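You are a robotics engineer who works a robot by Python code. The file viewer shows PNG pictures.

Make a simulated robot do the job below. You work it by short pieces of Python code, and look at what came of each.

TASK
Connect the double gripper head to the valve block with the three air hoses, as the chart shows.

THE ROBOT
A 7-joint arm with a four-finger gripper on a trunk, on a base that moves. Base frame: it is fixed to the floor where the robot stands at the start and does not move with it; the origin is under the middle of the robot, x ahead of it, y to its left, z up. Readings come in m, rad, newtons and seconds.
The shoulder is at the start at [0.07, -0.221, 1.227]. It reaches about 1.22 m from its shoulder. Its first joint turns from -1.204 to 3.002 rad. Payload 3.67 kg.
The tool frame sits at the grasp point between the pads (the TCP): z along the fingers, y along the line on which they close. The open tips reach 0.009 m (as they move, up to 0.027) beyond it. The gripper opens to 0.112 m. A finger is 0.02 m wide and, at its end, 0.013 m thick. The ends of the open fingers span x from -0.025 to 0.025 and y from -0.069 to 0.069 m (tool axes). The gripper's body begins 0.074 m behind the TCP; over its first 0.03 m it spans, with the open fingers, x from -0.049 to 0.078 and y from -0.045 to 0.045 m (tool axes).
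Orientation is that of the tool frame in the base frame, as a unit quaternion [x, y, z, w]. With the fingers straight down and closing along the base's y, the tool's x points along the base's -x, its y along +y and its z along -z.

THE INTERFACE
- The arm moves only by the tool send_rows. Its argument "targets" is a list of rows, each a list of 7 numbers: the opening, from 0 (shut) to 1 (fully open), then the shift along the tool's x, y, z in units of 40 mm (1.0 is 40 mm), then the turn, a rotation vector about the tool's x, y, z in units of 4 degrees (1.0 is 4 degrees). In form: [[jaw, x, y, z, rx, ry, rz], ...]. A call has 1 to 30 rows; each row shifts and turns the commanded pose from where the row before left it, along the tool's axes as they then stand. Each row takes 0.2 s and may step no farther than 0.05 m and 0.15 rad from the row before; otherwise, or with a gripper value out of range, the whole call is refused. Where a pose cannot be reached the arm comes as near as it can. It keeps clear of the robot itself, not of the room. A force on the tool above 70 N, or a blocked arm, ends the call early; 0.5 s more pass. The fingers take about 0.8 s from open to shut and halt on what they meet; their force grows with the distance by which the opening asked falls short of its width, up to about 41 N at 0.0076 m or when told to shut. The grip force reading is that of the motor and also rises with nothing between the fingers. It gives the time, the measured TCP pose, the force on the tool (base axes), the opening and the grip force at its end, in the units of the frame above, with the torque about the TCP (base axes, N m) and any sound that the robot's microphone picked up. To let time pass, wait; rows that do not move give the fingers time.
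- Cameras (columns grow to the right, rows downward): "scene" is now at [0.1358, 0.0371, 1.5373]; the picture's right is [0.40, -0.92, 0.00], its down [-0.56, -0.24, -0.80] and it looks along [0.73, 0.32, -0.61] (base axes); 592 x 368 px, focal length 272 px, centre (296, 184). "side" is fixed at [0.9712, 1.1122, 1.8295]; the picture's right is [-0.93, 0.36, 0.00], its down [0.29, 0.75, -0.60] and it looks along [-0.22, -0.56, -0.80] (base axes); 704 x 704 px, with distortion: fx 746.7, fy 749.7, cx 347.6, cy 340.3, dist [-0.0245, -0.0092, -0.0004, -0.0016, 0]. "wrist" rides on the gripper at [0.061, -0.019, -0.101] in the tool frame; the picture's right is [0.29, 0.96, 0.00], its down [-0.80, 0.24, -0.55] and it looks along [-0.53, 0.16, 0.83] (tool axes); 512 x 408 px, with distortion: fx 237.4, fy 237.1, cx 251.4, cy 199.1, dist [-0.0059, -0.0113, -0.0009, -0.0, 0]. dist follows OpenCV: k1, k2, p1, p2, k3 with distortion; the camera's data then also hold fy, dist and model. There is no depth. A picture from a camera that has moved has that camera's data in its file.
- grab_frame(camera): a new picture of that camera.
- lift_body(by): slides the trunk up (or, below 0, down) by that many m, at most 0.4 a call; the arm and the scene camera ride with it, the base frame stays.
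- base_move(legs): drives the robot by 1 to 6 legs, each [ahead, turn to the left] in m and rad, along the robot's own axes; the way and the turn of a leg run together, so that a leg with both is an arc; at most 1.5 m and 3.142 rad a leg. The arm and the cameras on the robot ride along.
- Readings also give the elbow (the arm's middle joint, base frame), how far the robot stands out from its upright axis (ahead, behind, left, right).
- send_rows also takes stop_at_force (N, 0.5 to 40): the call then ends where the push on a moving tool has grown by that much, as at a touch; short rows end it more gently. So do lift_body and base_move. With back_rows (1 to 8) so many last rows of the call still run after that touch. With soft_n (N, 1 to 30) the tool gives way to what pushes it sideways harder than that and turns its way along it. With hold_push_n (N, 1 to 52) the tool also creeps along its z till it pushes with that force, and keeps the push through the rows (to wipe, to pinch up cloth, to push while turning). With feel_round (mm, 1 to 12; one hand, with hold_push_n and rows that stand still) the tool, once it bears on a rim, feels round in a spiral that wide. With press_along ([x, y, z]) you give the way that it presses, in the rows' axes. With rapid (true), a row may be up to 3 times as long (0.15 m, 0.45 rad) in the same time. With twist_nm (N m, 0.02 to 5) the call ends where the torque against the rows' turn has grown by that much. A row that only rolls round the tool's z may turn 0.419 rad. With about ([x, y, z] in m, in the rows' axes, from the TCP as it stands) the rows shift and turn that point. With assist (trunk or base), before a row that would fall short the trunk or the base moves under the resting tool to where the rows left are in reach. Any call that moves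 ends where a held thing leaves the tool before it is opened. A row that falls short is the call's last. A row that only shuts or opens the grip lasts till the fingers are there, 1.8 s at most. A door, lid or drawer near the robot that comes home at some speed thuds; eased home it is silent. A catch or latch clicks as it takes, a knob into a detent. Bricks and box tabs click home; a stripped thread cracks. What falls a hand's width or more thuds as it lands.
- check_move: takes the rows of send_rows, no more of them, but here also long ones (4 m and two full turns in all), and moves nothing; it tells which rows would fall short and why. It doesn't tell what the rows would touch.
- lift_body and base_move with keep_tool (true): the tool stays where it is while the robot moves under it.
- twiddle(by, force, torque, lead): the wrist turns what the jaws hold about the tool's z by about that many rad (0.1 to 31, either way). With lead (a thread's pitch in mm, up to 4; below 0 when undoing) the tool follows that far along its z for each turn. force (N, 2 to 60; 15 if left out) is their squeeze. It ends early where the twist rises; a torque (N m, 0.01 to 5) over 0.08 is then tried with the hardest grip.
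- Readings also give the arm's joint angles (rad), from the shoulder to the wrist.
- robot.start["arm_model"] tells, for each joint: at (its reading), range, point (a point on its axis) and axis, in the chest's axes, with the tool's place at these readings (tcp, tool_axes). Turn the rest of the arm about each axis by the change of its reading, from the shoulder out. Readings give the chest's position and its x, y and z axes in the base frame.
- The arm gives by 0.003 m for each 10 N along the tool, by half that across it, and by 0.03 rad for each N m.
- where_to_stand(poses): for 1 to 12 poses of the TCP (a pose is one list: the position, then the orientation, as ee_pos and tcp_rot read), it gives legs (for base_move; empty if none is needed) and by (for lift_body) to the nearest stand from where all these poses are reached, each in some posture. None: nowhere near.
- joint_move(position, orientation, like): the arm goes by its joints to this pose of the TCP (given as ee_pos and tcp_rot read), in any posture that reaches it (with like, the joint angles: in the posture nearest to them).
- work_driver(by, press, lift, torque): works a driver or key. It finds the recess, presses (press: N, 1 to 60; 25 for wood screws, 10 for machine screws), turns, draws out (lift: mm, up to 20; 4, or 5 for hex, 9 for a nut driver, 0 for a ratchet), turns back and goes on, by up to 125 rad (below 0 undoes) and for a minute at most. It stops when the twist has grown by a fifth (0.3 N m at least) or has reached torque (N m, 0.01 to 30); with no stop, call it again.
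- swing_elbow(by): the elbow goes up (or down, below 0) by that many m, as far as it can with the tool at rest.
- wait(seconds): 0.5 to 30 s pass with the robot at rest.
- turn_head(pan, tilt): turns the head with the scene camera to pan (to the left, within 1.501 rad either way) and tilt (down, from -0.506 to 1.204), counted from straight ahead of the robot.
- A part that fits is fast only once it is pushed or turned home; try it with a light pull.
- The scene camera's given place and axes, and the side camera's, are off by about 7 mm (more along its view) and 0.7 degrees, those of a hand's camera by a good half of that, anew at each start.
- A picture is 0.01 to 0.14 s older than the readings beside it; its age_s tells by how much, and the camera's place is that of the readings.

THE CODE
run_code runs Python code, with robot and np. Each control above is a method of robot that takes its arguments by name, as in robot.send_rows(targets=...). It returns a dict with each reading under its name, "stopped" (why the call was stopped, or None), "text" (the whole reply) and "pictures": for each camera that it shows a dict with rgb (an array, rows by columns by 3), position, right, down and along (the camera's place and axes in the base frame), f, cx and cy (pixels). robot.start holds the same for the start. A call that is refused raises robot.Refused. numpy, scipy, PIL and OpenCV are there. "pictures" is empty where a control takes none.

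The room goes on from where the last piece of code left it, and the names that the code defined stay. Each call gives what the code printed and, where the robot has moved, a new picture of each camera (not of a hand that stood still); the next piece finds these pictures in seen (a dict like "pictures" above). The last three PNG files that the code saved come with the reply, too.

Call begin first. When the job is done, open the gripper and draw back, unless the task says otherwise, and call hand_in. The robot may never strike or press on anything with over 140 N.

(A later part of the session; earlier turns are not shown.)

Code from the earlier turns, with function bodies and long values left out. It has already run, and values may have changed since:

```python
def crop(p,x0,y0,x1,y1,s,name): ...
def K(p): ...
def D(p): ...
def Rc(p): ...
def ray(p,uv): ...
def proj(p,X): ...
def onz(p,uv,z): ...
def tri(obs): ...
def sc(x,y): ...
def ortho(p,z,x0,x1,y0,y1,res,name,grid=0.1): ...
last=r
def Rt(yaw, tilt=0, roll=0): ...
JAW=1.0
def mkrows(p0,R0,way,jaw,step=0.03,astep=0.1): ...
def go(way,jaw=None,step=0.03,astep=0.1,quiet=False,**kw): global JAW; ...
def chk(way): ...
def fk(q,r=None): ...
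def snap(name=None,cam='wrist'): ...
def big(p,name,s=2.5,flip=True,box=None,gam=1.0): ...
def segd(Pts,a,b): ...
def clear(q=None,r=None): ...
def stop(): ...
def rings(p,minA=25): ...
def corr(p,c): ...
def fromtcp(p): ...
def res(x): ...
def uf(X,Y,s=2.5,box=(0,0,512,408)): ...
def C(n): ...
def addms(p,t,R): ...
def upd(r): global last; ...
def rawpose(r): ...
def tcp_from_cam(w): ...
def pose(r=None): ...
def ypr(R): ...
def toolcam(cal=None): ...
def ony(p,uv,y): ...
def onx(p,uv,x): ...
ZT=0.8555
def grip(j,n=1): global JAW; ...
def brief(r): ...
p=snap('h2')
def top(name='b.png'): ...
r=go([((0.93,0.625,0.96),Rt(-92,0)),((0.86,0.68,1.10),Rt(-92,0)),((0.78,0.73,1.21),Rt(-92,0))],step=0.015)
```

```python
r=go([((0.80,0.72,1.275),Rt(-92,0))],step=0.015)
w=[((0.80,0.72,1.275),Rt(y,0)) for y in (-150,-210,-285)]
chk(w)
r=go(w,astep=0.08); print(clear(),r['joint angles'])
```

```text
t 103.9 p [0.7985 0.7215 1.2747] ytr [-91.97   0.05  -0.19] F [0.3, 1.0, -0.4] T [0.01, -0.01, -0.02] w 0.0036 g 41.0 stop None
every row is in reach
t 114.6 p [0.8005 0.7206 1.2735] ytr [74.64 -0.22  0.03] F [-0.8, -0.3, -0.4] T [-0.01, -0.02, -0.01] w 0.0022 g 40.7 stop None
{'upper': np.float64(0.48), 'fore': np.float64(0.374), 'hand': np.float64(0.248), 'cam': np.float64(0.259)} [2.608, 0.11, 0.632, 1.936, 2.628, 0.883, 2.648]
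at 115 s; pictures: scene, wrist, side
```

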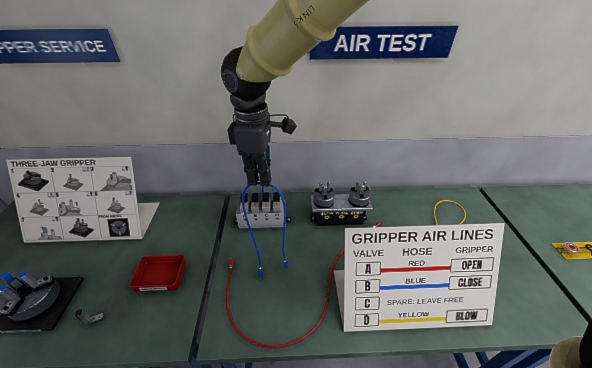

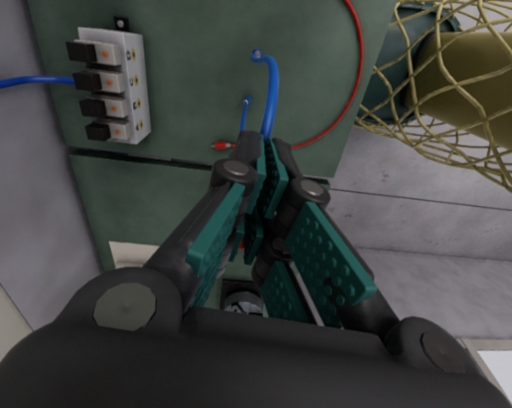

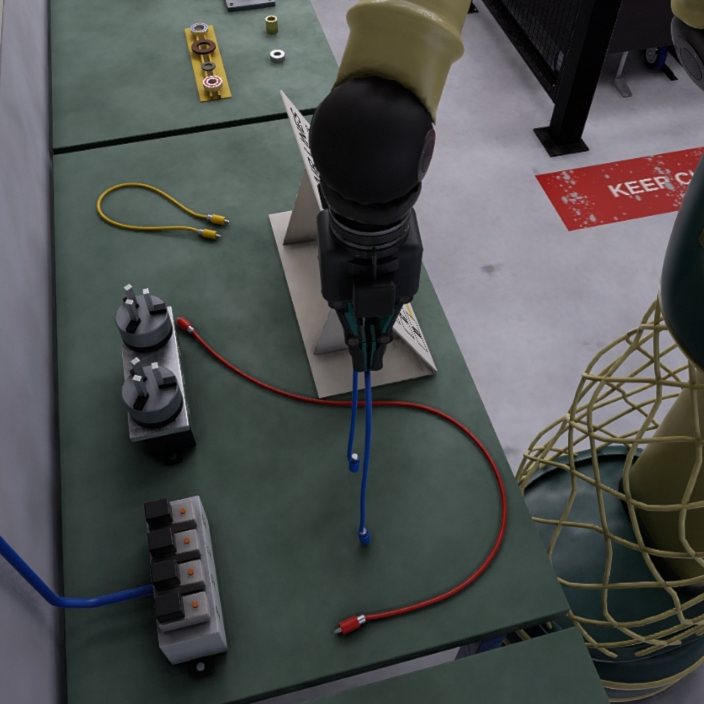

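```python
a=np.array([0.93,0.655]);u=np.array([-np.cos(np.radians(15)),np.sin(np.radians(15))])
w=[((*a,1.27),Rt(75,0)),((*a,1.245),Rt(75,0))]
for s_,z in [(0.03,1.225),(0.08,1.20),(0.15,1.15),(0.22,1.08),(0.27,1.0),(0.30,0.94),(0.31,0.884)]:
    w.append(((*(a+u*s_),z),Rt(75,0)))
chk(w)
r=go(w,step=0.012); print(clear(),r['joint angles'])
```

```text
would fall short: row 8, 9 (row 8: the arm would meet the robot's body; short by 0.06 m and 0.0 rad; another posture of the arm reaches the last pose; with assist the robot looks for a place from which the rows are in reach)
t 131.0 p [0.6658 0.7269 0.9937] ytr [75.13  0.1   0.04] F [-0.2, 0.6, -0.5] T [-0.01, -0.02, -0.01] w 0.0022 g 40.6 stop None ('out of reach, approached as far as the arm can', "row 1 (row 1: the arm would meet the robot's body; short by 0.01 m and 0.0 rad)")
  off by 0.1156 m 0.2 deg
{'upper': np.float64(0.449), 'fore': np.float64(0.184), 'hand': np.float64(0.142), 'cam': np.float64(0.111)} [2.395, -0.284, 0.431, 2.234, 2.468, 0.155, 2.943]
at 131 s; pictures: scene, wrist, side
```

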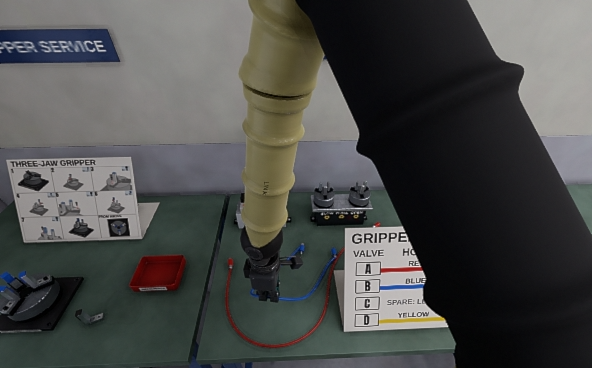

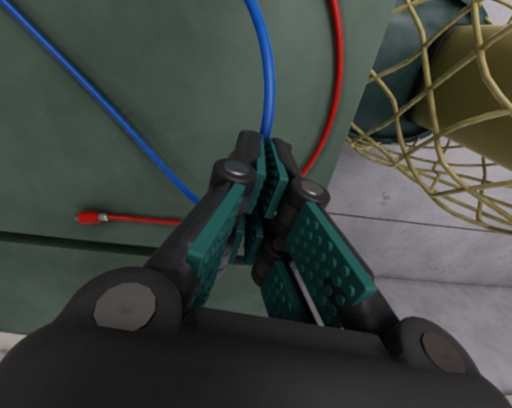

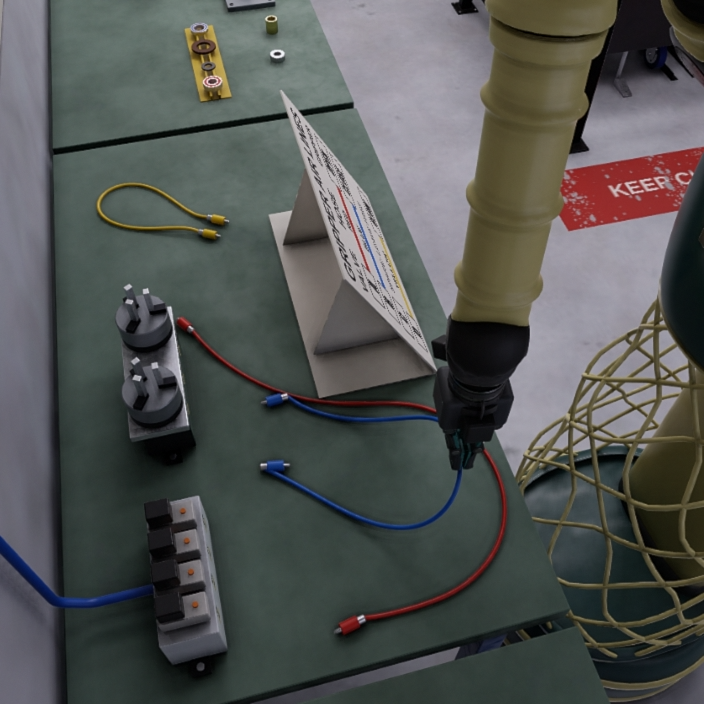

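```python
def gochk(way,**kw):
    if isinstance(way,tuple): way=[way]
    p0,R0=pose(); rows=mkrows(p0,R0,way,JAW,0.3,0.5)
    t=robot.check_move(targets=rows)['text']
    if 'every row is in reach' not in t: print('NOT MOVED:',t); return None
    return go(way,**kw)
r=upd(robot.swing_elbow(by=-0.08)); print(r['elbow'],r['joint angles'],clear())
r=gochk([((0.65,0.735,0.94),Rt(80,0)),((0.64,0.74,0.884),Rt(84,0))],step=0.012); print(clear(),last['joint angles'])
crop(snap(cam='side'),230,370,330,500,8,'a.png')
```

```text
[0.5989, 0.6452, 1.6836] [2.395, -0.284, 0.431, 2.234, 2.468, 0.155, 2.943] {'upper': np.float64(0.449), 'fore': np.float64(0.184), 'hand': np.float64(0.142), 'cam': np.float64(0.111)}
NOT MOVED: would fall short: row 1, 2 (row 1: the arm would meet the robot's body; short by 0.056 m and 0.07 rad; another posture of the arm reaches the last pose; with assist the robot looks for a place from which the rows are in reach)
{'upper': np.float64(0.449), 'fore': np.float64(0.184), 'hand': np.float64(0.142), 'cam': np.float64(0.111)} [2.395, -0.284, 0.431, 2.234, 2.468, 0.155, 2.943]
at 132 s; pictures: scene, wrist, side, a.png
```

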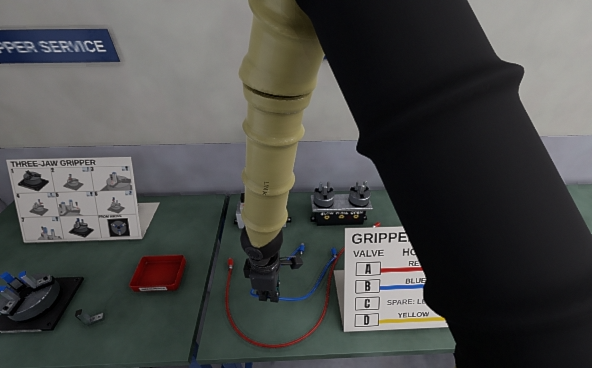

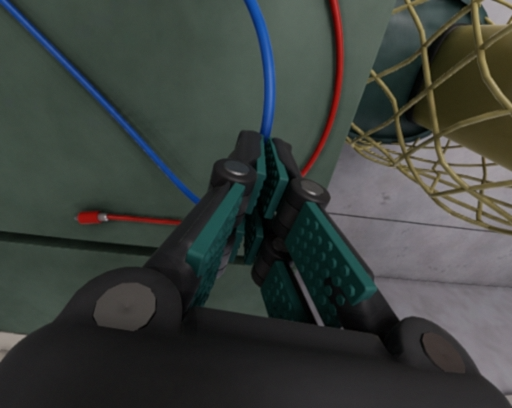

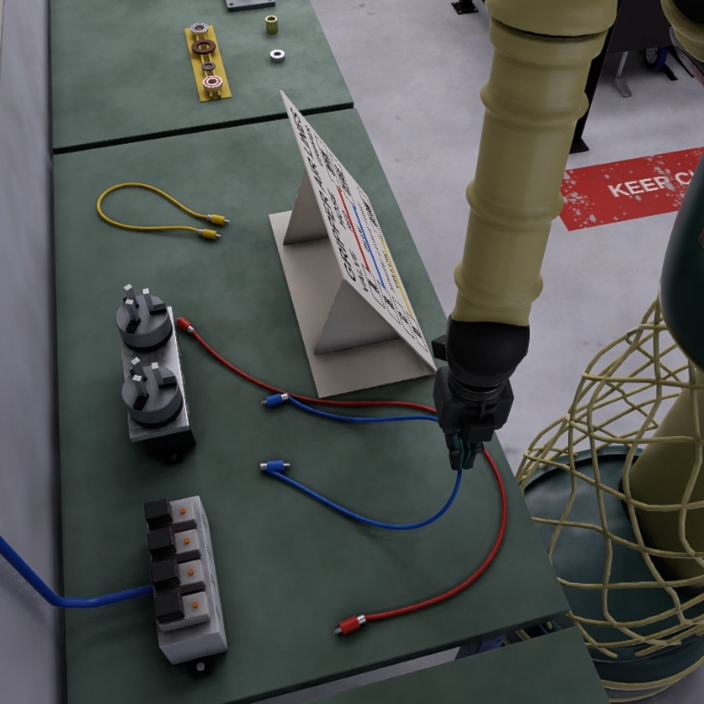

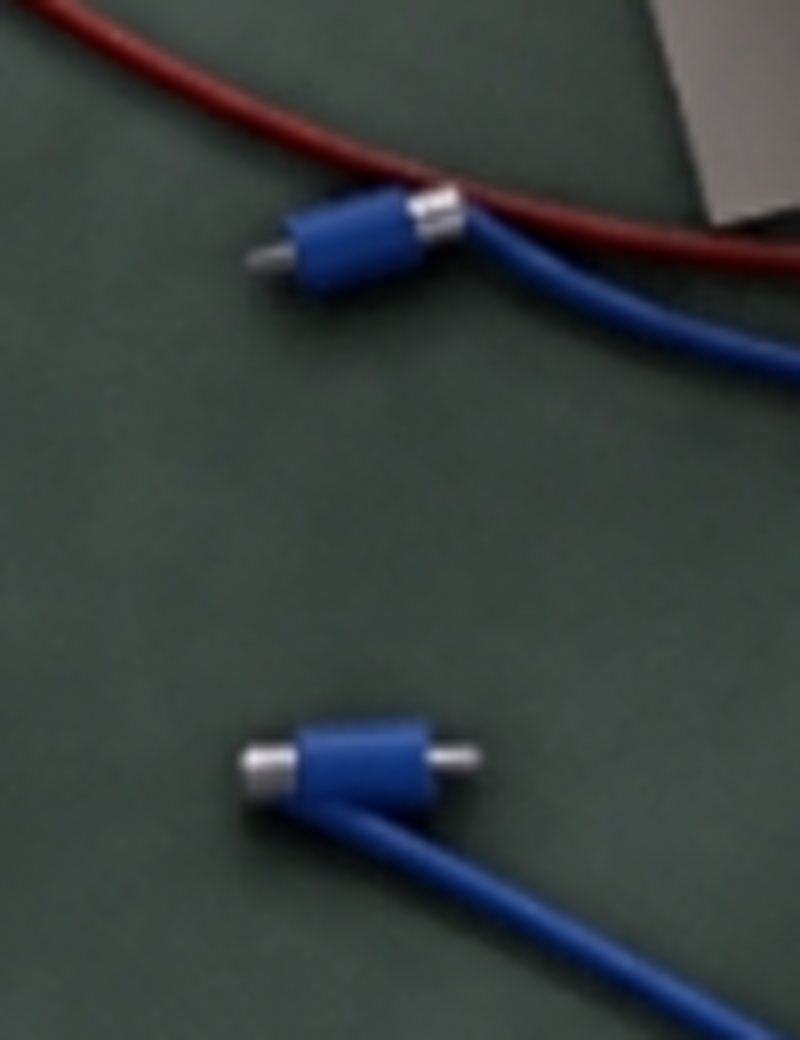

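```python
r=gochk([((0.69,0.76,1.08),Rt(85,0)),((0.70,0.80,1.15),Rt(85,0))],step=0.012); print(clear(),last['joint angles'])
```

```text
t 135.2 p [0.6988 0.7989 1.1511] ytr [84.77 -0.16 -0.02] F [-0.2, -0.4, -0.6] T [0.02, 0.0, 0.0] w 0.0022 g 41.0 stop None
{'upper': np.float64(0.474), 'fore': np.float64(0.322), 'hand': np.float64(0.239), 'cam': np.float64(0.218)} [2.536, -0.068, 0.703, 2.121, 2.517, 0.593, 2.777]
at 136 s; pictures: scene, wrist, side
```

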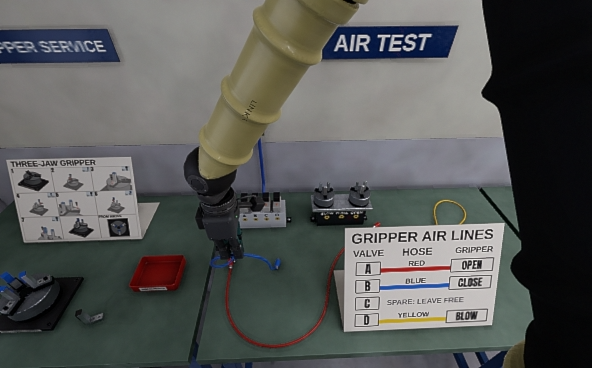

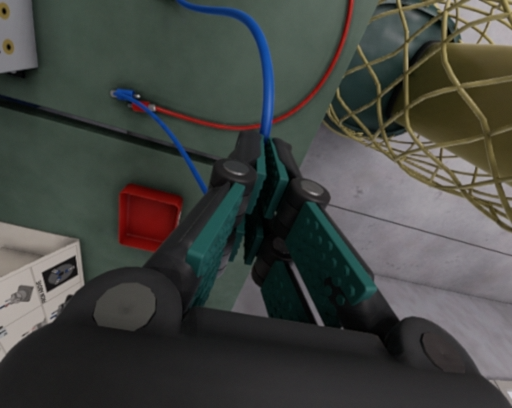

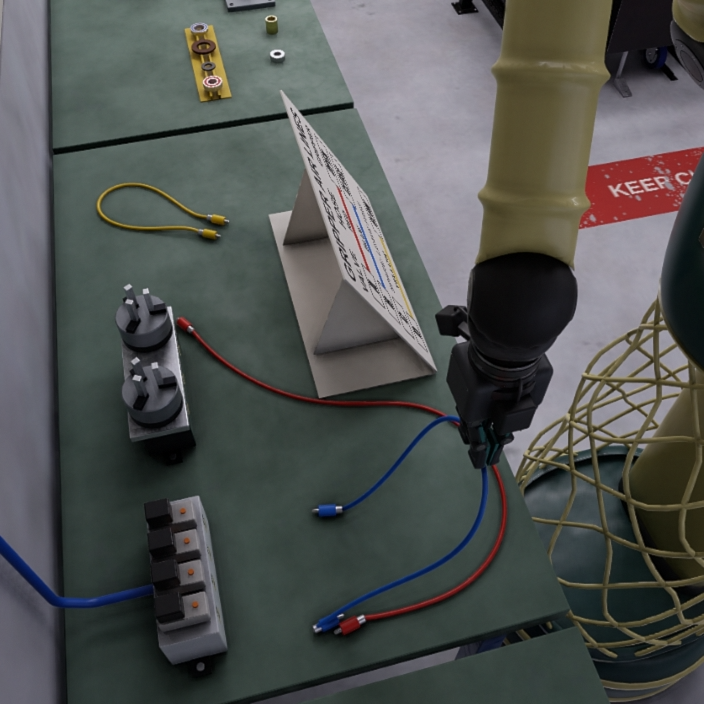

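```python
r=gochk([((0.70,0.78,1.17),Rt(85,0)),((0.72,0.69,1.16),Rt(87,0)),((0.70,0.70,1.05),Rt(90,0)),((0.68,0.70,0.95),Rt(95,0)),((0.67,0.70,0.886),Rt(98,0))],step=0.012); print(clear(),last['joint angles'])
```

```text
NOT MOVED: would fall short: row 5 (row 5: the arm would meet the robot's body; short by 0.05 m and 0.052 rad; another posture of the arm reaches the last pose; with assist the robot looks for a place from which the rows are in reach)
{'upper': np.float64(0.474), 'fore': np.float64(0.322), 'hand': np.float64(0.239), 'cam': np.float64(0.218)} [2.536, -0.068, 0.703, 2.121, 2.517, 0.593, 2.777]
at 136 s; pictures: scene, wrist, side
```

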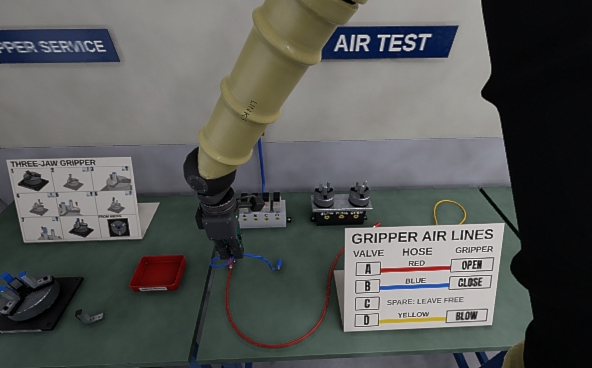

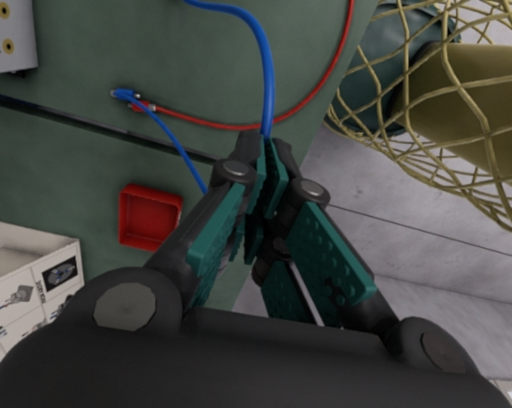

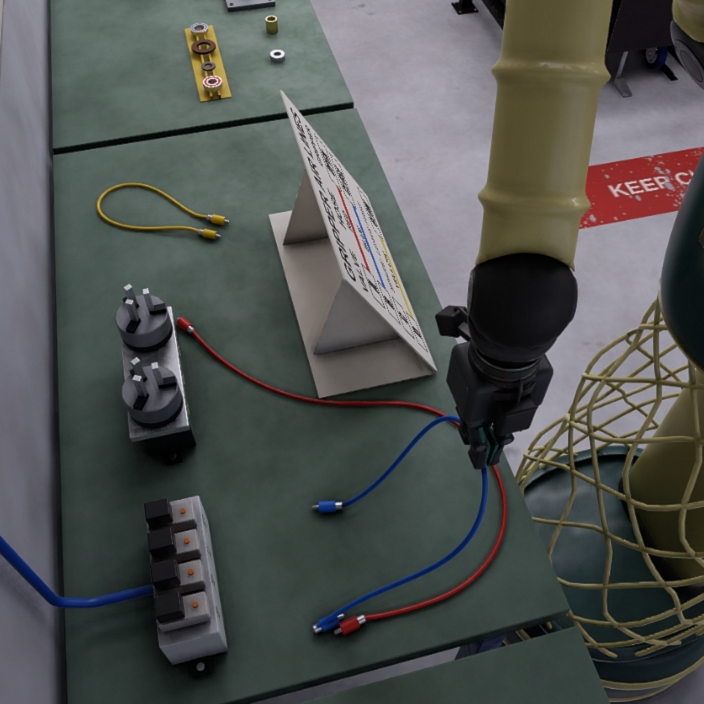

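```python
r=gochk([((0.70,0.78,1.17),Rt(85,0)),((0.72,0.69,1.16),Rt(87,0))],step=0.012)
r=upd(robot.swing_elbow(by=-0.1)); print(r['elbow'],r['joint angles'],clear())
r=gochk([((0.70,0.70,1.05),Rt(90,0)),((0.68,0.70,0.95),Rt(95,0))],step=0.012); print(clear(),last['joint angles'])
r=gochk([((0.675,0.70,0.886),Rt(98,0))],step=0.012); print(clear(),last['joint angles'])
```

```text
t 139.2 p [0.7189 0.6894 1.1597] ytr [86.79 -0.15  0.03] F [-0.6, -0.2, 0.6] T [-0.01, 0.0, -0.01] w 0.0022 g 40.6 stop None
[0.5954, 0.3242, 1.6735] [2.337, 0.358, 0.824, 2.187, 2.039, 0.89, 2.95] {'upper': np.float64(0.434), 'fore': np.float64(0.255), 'hand': np.float64(0.143), 'cam': np.float64(0.14)}
t 145.2 p [0.6805 0.702  0.9495] ytr [95.39  0.32 -0.34] F [-0.7, 0.5, 0.4] T [0.0, 0.01, 0.01] w 0.0022 g 40.4 stop None
{'upper': np.float64(0.426), 'fore': np.float64(0.142), 'hand': np.float64(0.109), 'cam': np.float64(0.077)} [2.297, -0.29, 0.347, 2.203, 2.19, 0.089, 2.808]
NOT MOVED: would fall short: row 1 (row 1: the arm would meet the robot's body; short by 0.032 m and 0.017 rad; the last pose is in reach with the trunk moved by -0.05 m; with assist the robot looks for a place from which the rows are in reach)
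{'upper': np.float64(0.426), 'fore': np.float64(0.142), 'hand': np.float64(0.109), 'cam': np.float64(0.077)} [2.297, -0.29, 0.347, 2.203, 2.19, 0.089, 2.808]
at 145 s; pictures: scene, wrist, side
```

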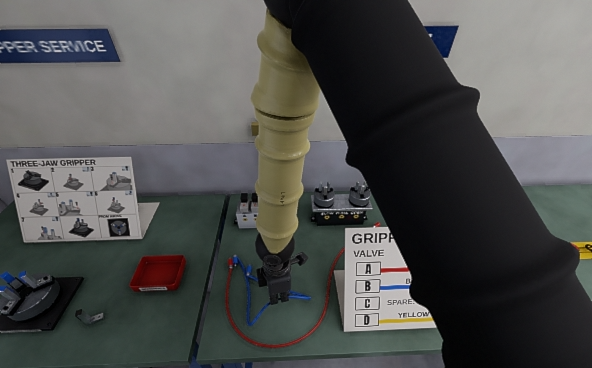

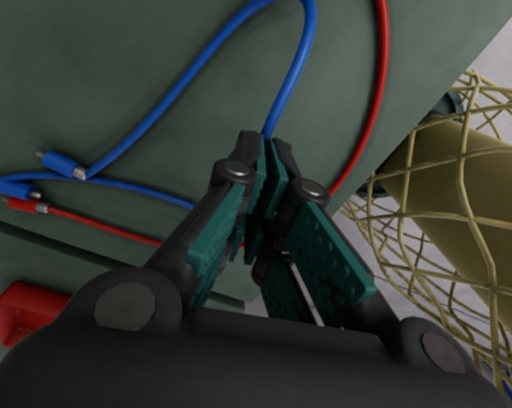

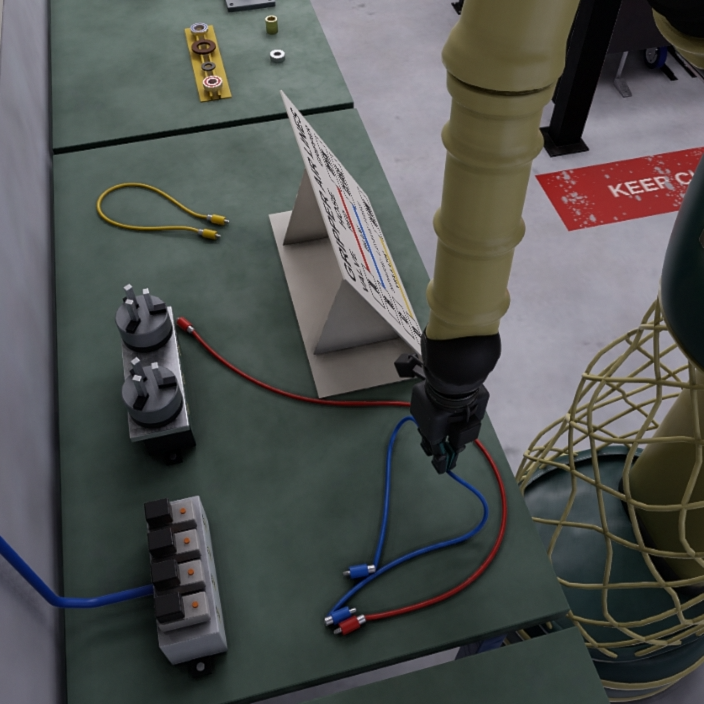

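```python
r=upd(robot.lift_body(by=-0.08,keep_tool=True)); brief(r); print(clear(),last['joint angles'],last['elbow'])
r=gochk([((0.665,0.675,0.93),Rt(85,0)),((0.65,0.67,0.886),Rt(80,0))],step=0.012); print(clear(),last['joint angles'])
```

```text
t 146.9 p [0.6805 0.7024 0.9511] ytr [95.35  0.31 -0.31] F [-0.4, -0.9, -0.1] T [-0.03, 0.02, 0.0] w 0.0022 g 40.8 stop None
{'upper': np.float64(0.397), 'fore': np.float64(0.143), 'hand': np.float64(0.111), 'cam': np.float64(0.079)} [2.409, -0.115, 0.464, 2.251, 2.224, 0.279, 2.74] [0.6023, 0.5583, 1.6244]
NOT MOVED: would fall short: row 2 (row 2: the arm would meet the robot's body; short by 0.008 m and 0.017 rad; another posture of the arm reaches the last pose; with assist the robot looks for a place from which the rows are in reach)
{'upper': np.float64(0.397), 'fore': np.float64(0.143), 'hand': np.float64(0.111), 'cam': np.float64(0.079)} [2.409, -0.115, 0.464, 2.251, 2.224, 0.279, 2.74]
at 147 s; pictures: scene, wrist, side
```

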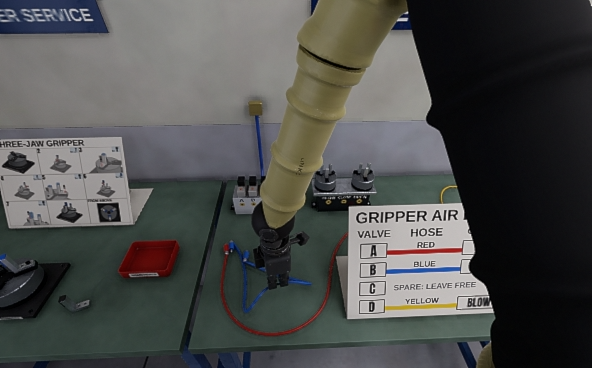

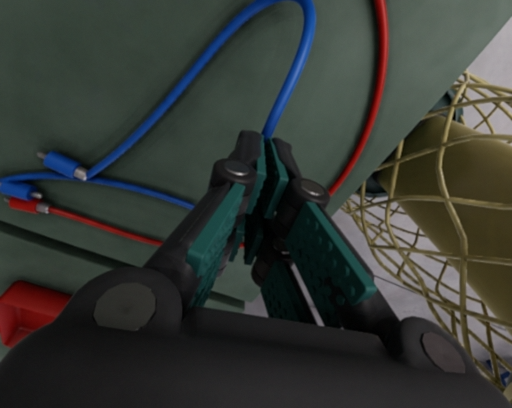

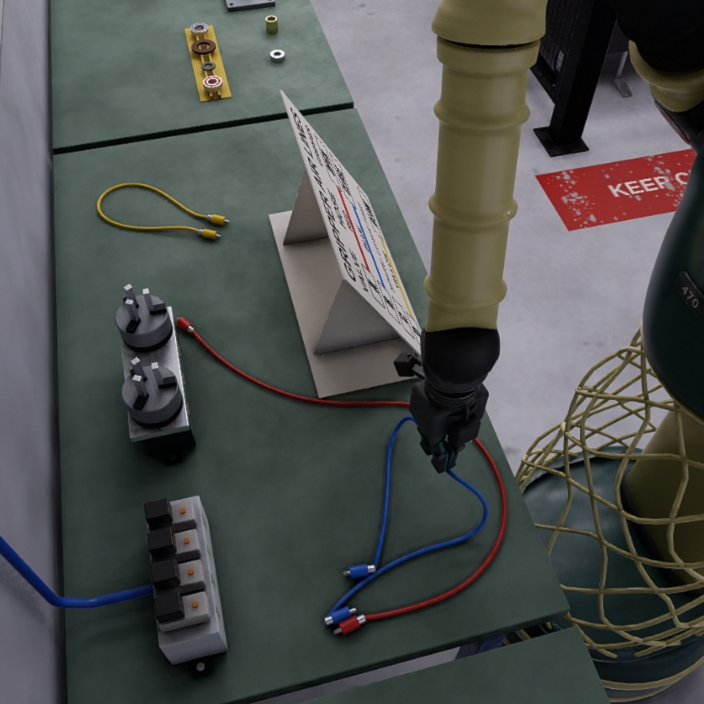

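```python
r=gochk([((0.72,0.72,1.12),Rt(88,0)),((0.80,0.72,1.27),Rt(80,0)),((0.955,0.60,1.27),Rt(72,0))],step=0.015); print(clear(),last['joint angles'])
r=upd(robot.wait(seconds=1.5))
```

```text
t 155.8 p [0.9562 0.6004 1.2681] ytr [71.87 -0.16  0.09] F [-0.5, 1.3, -0.5] T [0.01, -0.01, 0.0] w 0.0014 g 40.8 stop None
{'upper': np.float64(0.41), 'fore': np.float64(0.366), 'hand': np.float64(0.253), 'cam': np.float64(0.287)} [2.475, 0.255, 0.597, 1.553, 2.553, 1.176, 2.452]
at 158 s; pictures: scene, wrist, side
```

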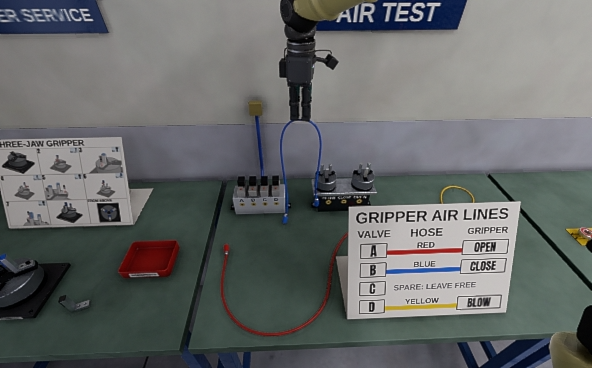

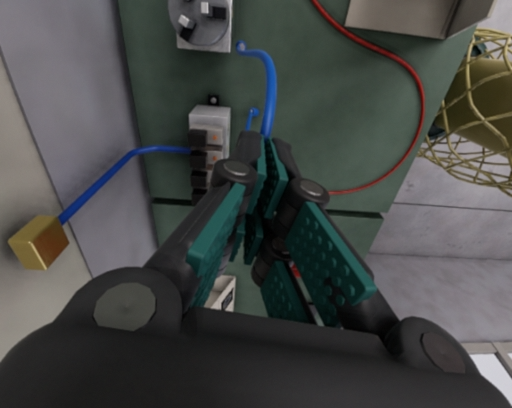

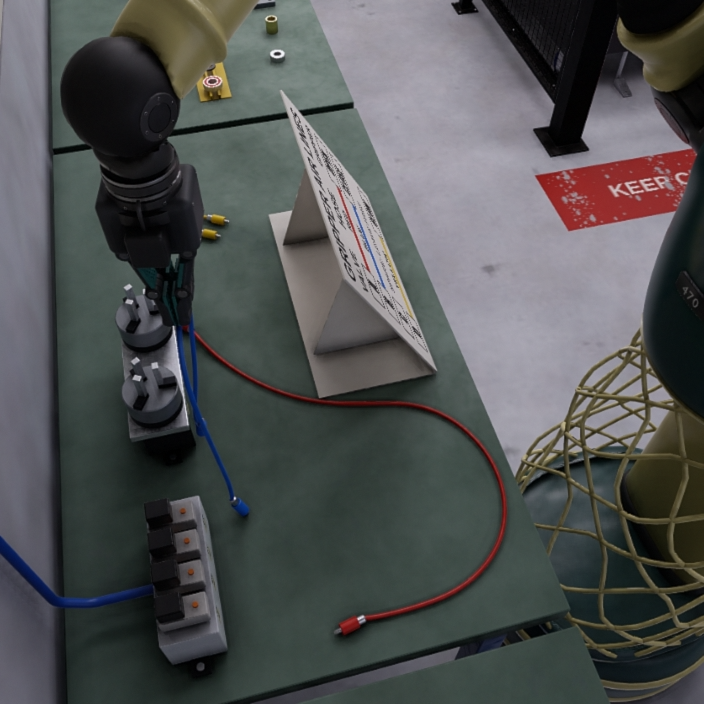

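```python
w=[((0.93,0.607,1.255),Rt(72,0)),((0.86,0.635,1.21),Rt(72,0)),((0.78,0.675,1.14),Rt(74,0)),((0.715,0.715,1.05),Rt(76,0)),((0.68,0.745,0.95),Rt(78,0)),((0.675,0.75,0.886),Rt(78,0))]
r=gochk(w,step=0.015)
if r is None: r=gochk(w[:4],step=0.015)
print(clear(),last['joint angles'])
```

```text
NOT MOVED: would fall short: row 6 (row 6: the arm would meet the robot's body; short by 0.013 m and 0.0 rad; another posture of the arm reaches the last pose; with assist the robot looks for a place from which the rows are in reach)
t 167.8 p [0.7154 0.7123 1.0518] ytr [75.94  0.11 -0.18] F [0.3, 0.8, -0.1] T [0.01, -0.01, 0.02] w 0.0014 g 40.8 stop None
{'upper': np.float64(0.422), 'fore': np.float64(0.192), 'hand': np.float64(0.132), 'cam': np.float64(0.099)} [2.52, 0.026, 0.569, 2.185, 2.429, 0.532, 2.862]
at 168 s; pictures: scene, wrist, side
```

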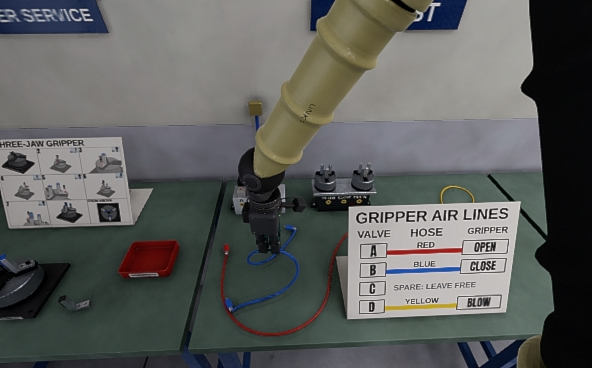

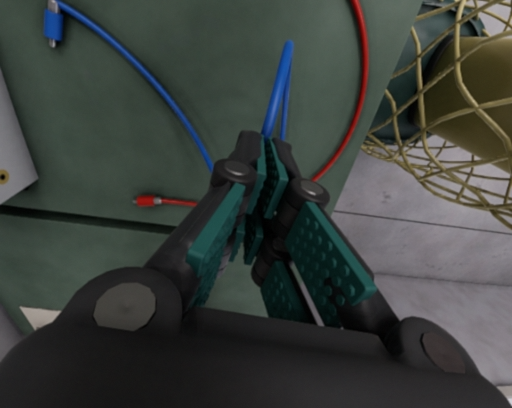

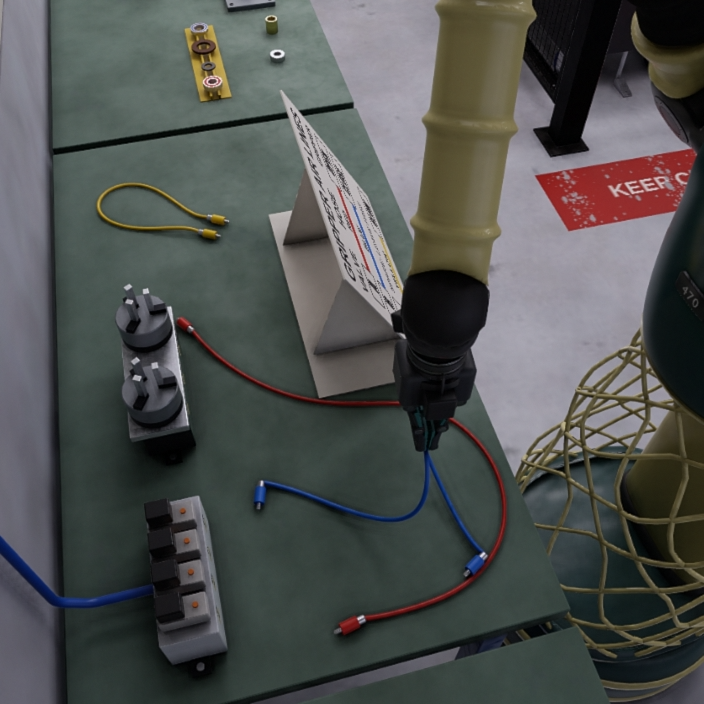

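```python
r=gochk([((0.74,0.72,0.97),Rt(80,0)),((0.74,0.72,0.893),Rt(82,0))],step=0.012)
if r is not None:
    grip(0.2)
    r=gochk([((0.75,0.72,1.03),Rt(82,0))],step=0.02)
print(clear(),last['joint angles'])
```

```text
t 171.6 p [0.7373 0.7207 0.8921] ytr [82.23  0.    0.31] F [0.0, 0.8, 0.5] T [0.0, -0.01, 0.01] w 0.0014 g 40.8 stop None
t 172.2 p [0.7384 0.7198 0.8921] ytr [82.18 -0.08  0.28] F [0.1, 1.5, -0.7] T [-0.03, 0.03, -0.01] w 0.0227 g 0.0 stop None ('mean force', [-0.28, 0.06, 0.15])
t 174.4 p [0.7507 0.72   1.0298] ytr [82.26 -0.02 -0.24] F [0.3, 0.0, -0.4] T [0.01, 0.01, 0.01] w 0.0227 g 0.0 stop None
{'upper': np.float64(0.404), 'fore': np.float64(0.184), 'hand': np.float64(0.138), 'cam': np.float64(0.102)} [2.44, 0.026, 0.571, 2.101, 2.379, 0.56, 2.768]
at 175 s; pictures: scene, wrist, side
```

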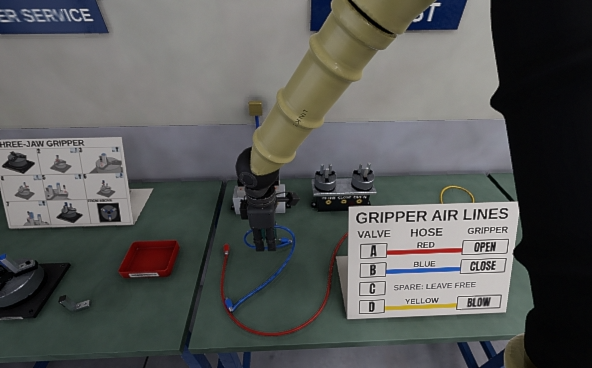

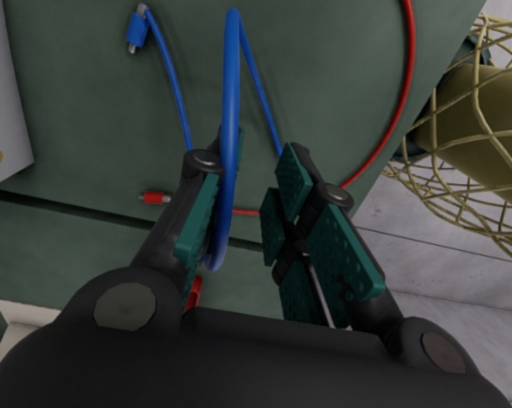

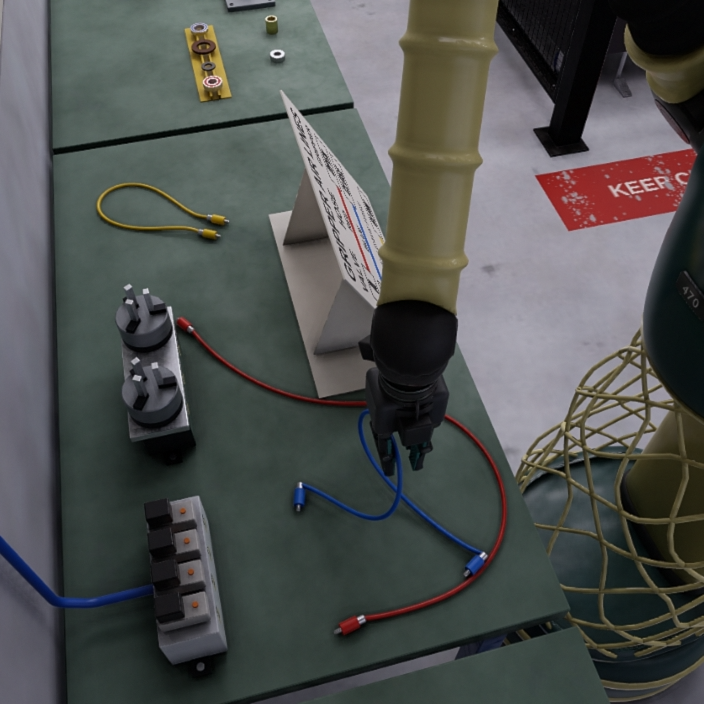

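```python
grip(0.6)
r=gochk([((0.76,0.72,1.18),Rt(82,0))],step=0.015)
r=upd(robot.wait(seconds=1.5))
print(clear(),last['joint angles'])
```

```text
t 176.1 p [0.7505 0.7198 1.0286] ytr [82.21 -0.02 -0.31] F [0.1, 0.2, -0.1] T [0.0, 0.05, 0.0] w 0.0669 g 0.5 stop None ('mean force', [-0.1, -0.17, -0.3])
t 179.3 p [0.7607 0.7197 1.1819] ytr [81.72  0.11  0.22] F [-0.1, 1.0, 0.6] T [0.02, 0.0, 0.02] w 0.0669 g 0.1 stop None
{'upper': np.float64(0.435), 'fore': np.float64(0.291), 'hand': np.float64(0.181), 'cam': np.float64(0.178)} [2.592, 0.178, 0.698, 2.037, 2.512, 0.867, 2.662]
at 181 s; pictures: scene, wrist, side
```

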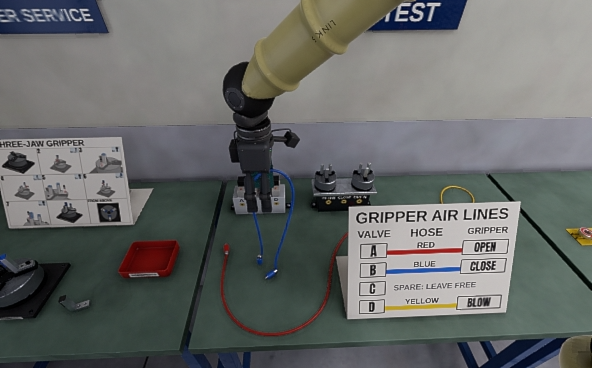

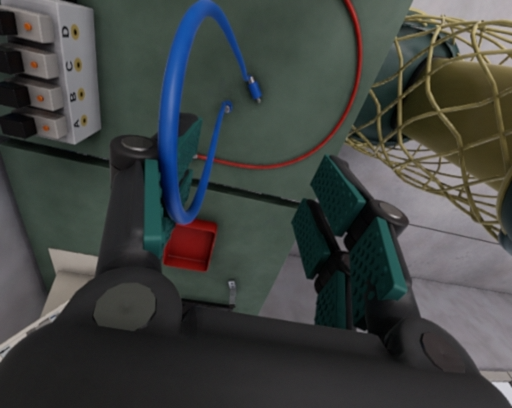

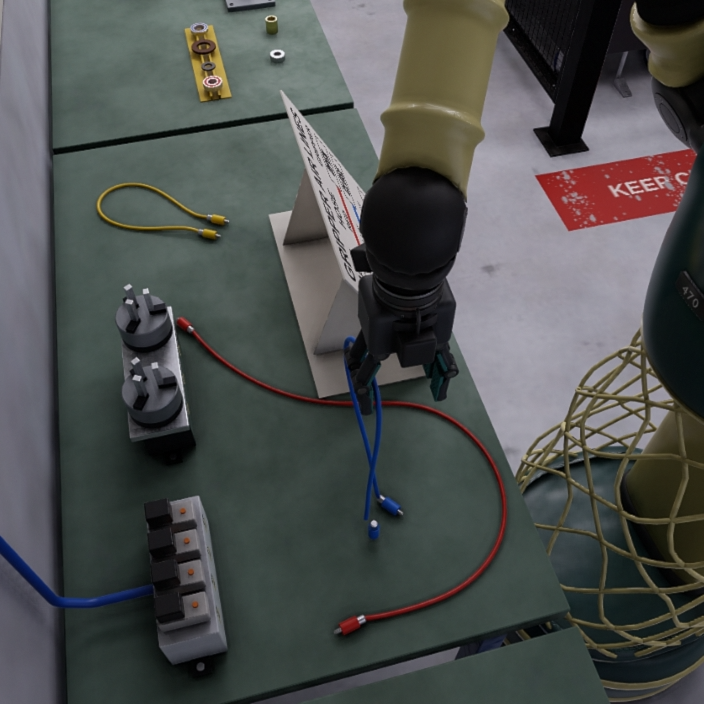

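```python
crop(seen['side'],320,320,470,560,5,'a.png')
big(seen['wrist'],'b.png',4,box=(90,0,300,270),flip=False)
r=upd(robot.wait(seconds=1.0))
crop(snap(cam='side'),320,320,470,560,5,'c.png')
```

```text
at 187 s; pictures: scene, wrist, side, a.png, b.png, c.png
```

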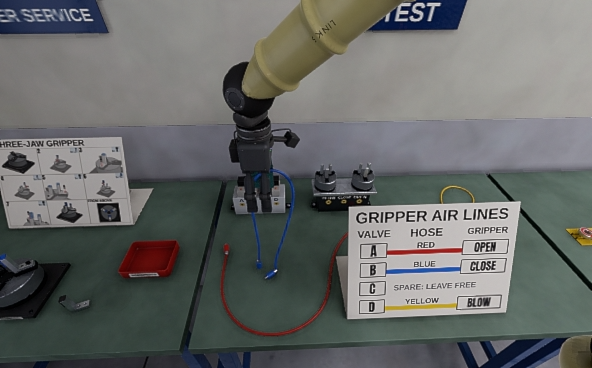

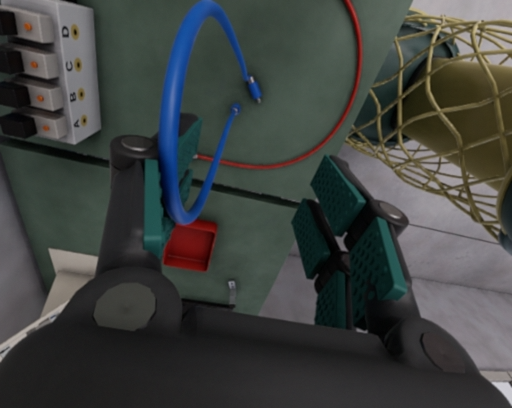

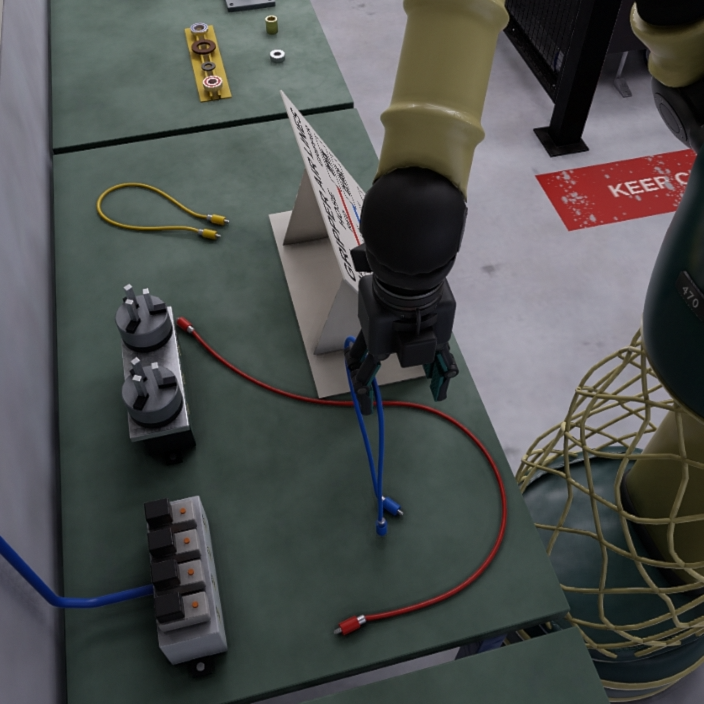

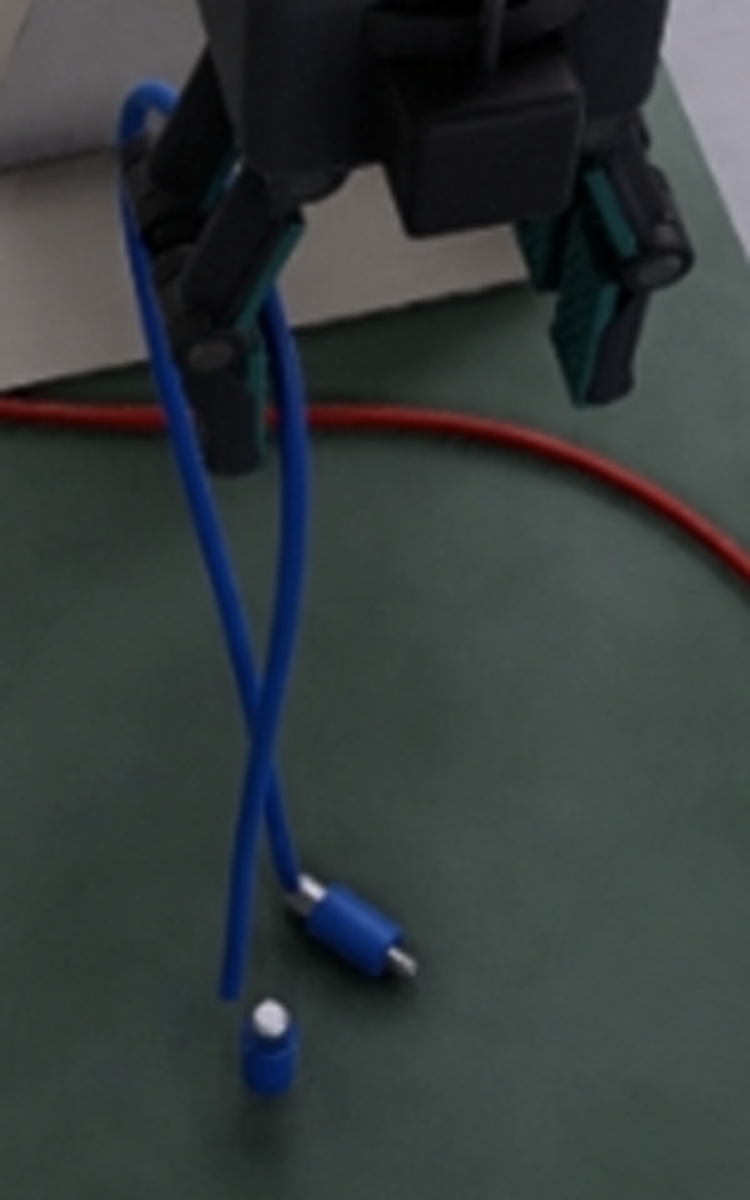

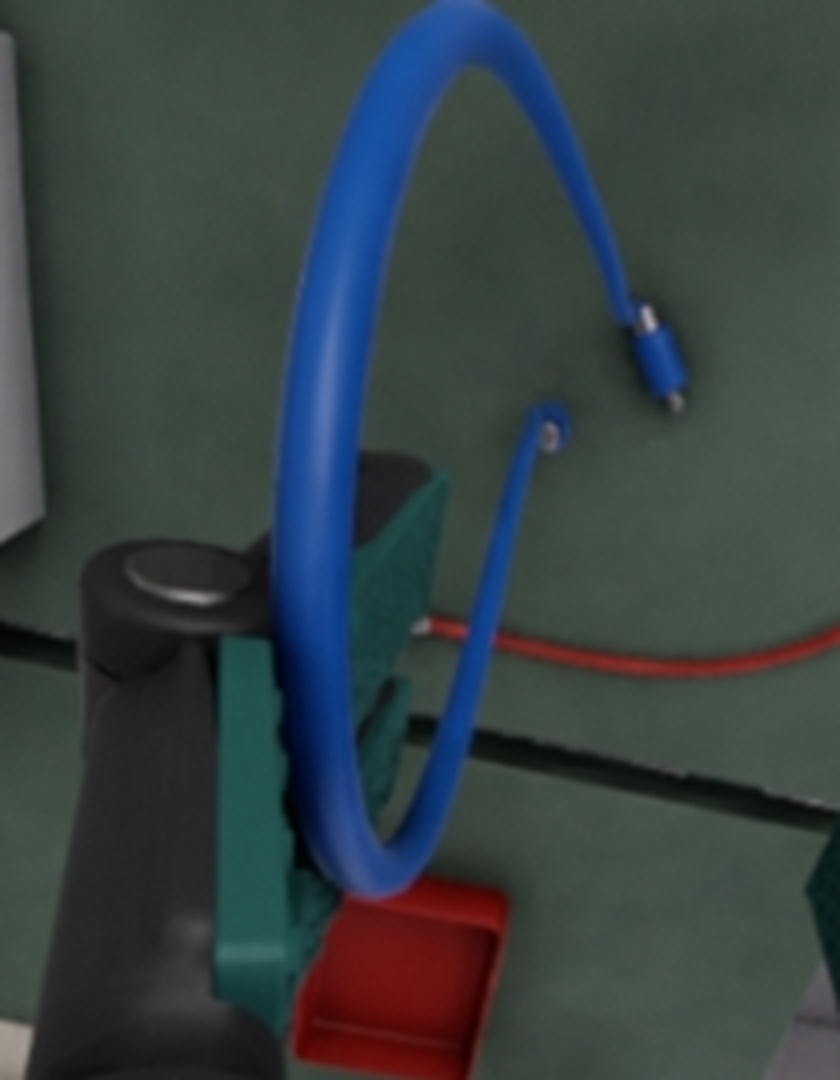

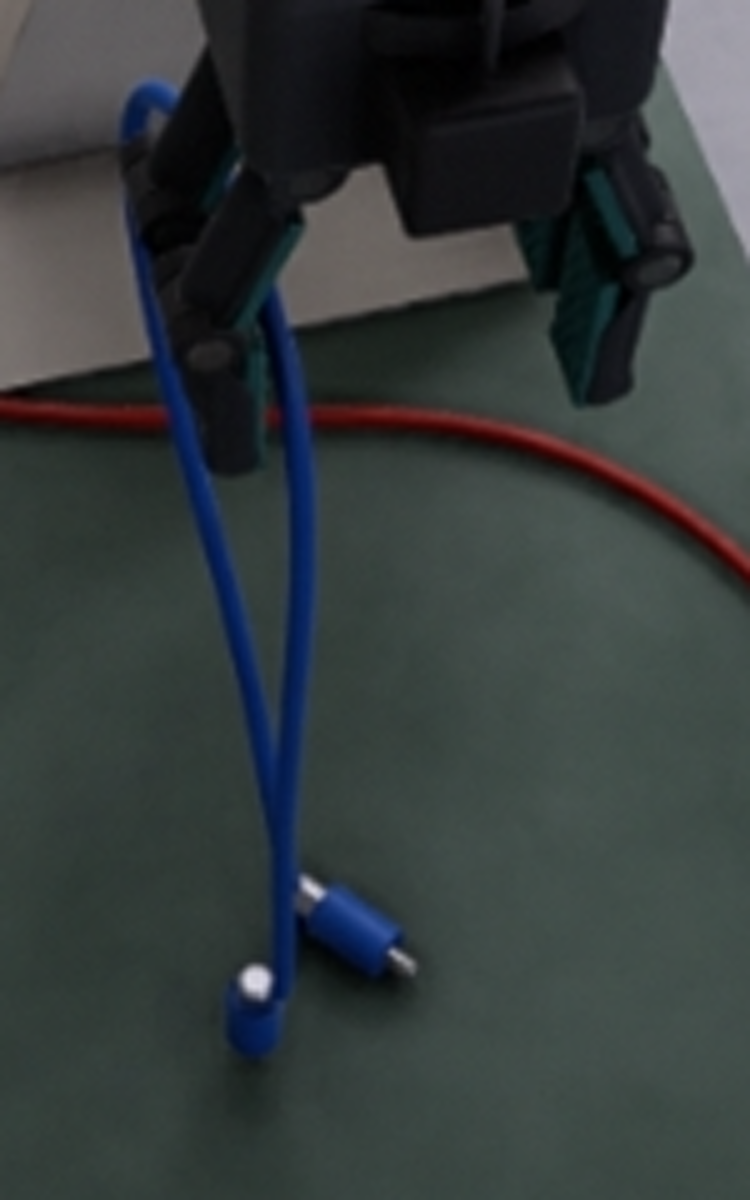

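```python
r=gochk([((0.79,0.71,1.155),Rt(80,0)),((0.99,0.61,1.155),Rt(70,0))],step=0.012)
r=upd(robot.wait(seconds=1.0))
```

```text
t 195.9 p [0.9906 0.6115 1.1552] ytr [69.85  0.16 -0.11] F [-0.2, -0.3, -0.3] T [-0.06, -0.01, -0.01] w 0.0669 g 0.0 stop None
at 197 s; pictures: scene, wrist, side
```

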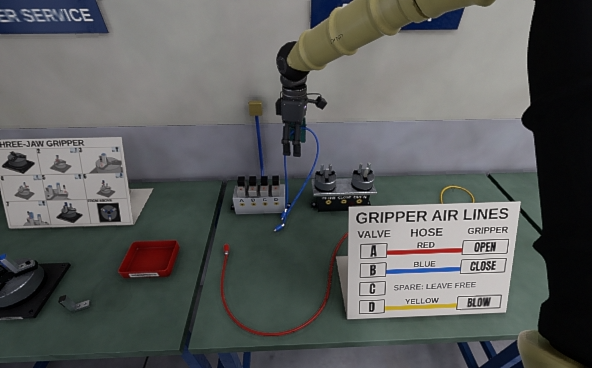

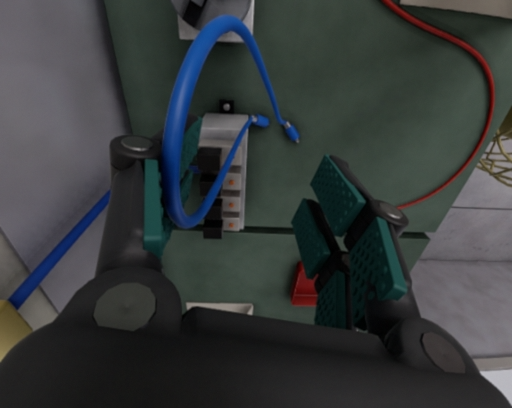

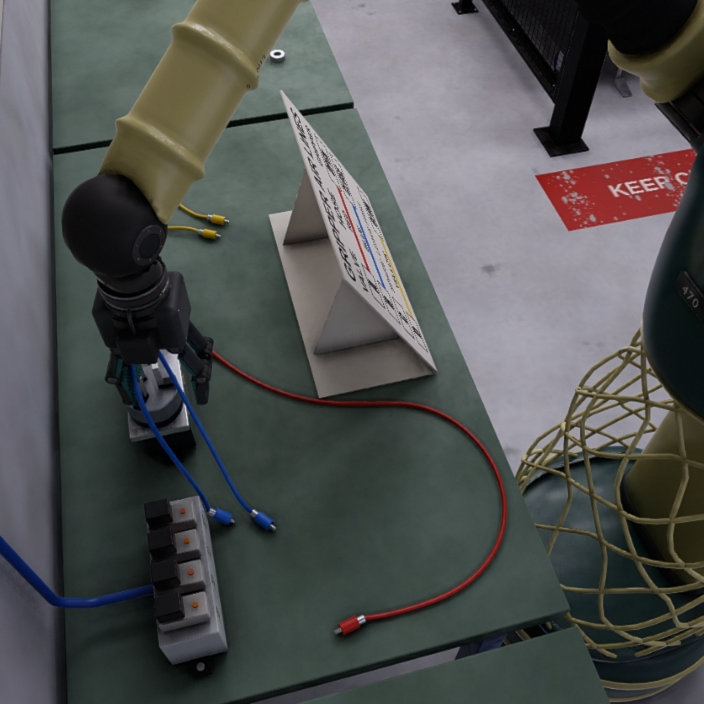

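```python
w=[((0.90,0.63,1.185),Rt(76,0)),((0.80,0.66,1.155),Rt(82,0)),((0.70,0.69,1.08),Rt(88,0))]
r=gochk(w,step=0.012); print(clear(),last['joint angles'])
chk([((0.665,0.71,0.98),Rt(92,0)),((0.665,0.72,0.89),Rt(95,0))])
```

```text
t 203.9 p [0.6983 0.6884 1.0815] ytr [88.05 -0.3   0.14] F [-0.1, 0.6, -0.5] T [0.0, 0.03, 0.04] w 0.0669 g 0.0 stop None
{'upper': np.float64(0.427), 'fore': np.float64(0.197), 'hand': np.float64(0.117), 'cam': np.float64(0.092)} [2.557, 0.129, 0.6, 2.234, 2.367, 0.614, 2.69]
every row is in reach
at 204 s; pictures: scene, wrist, side
```

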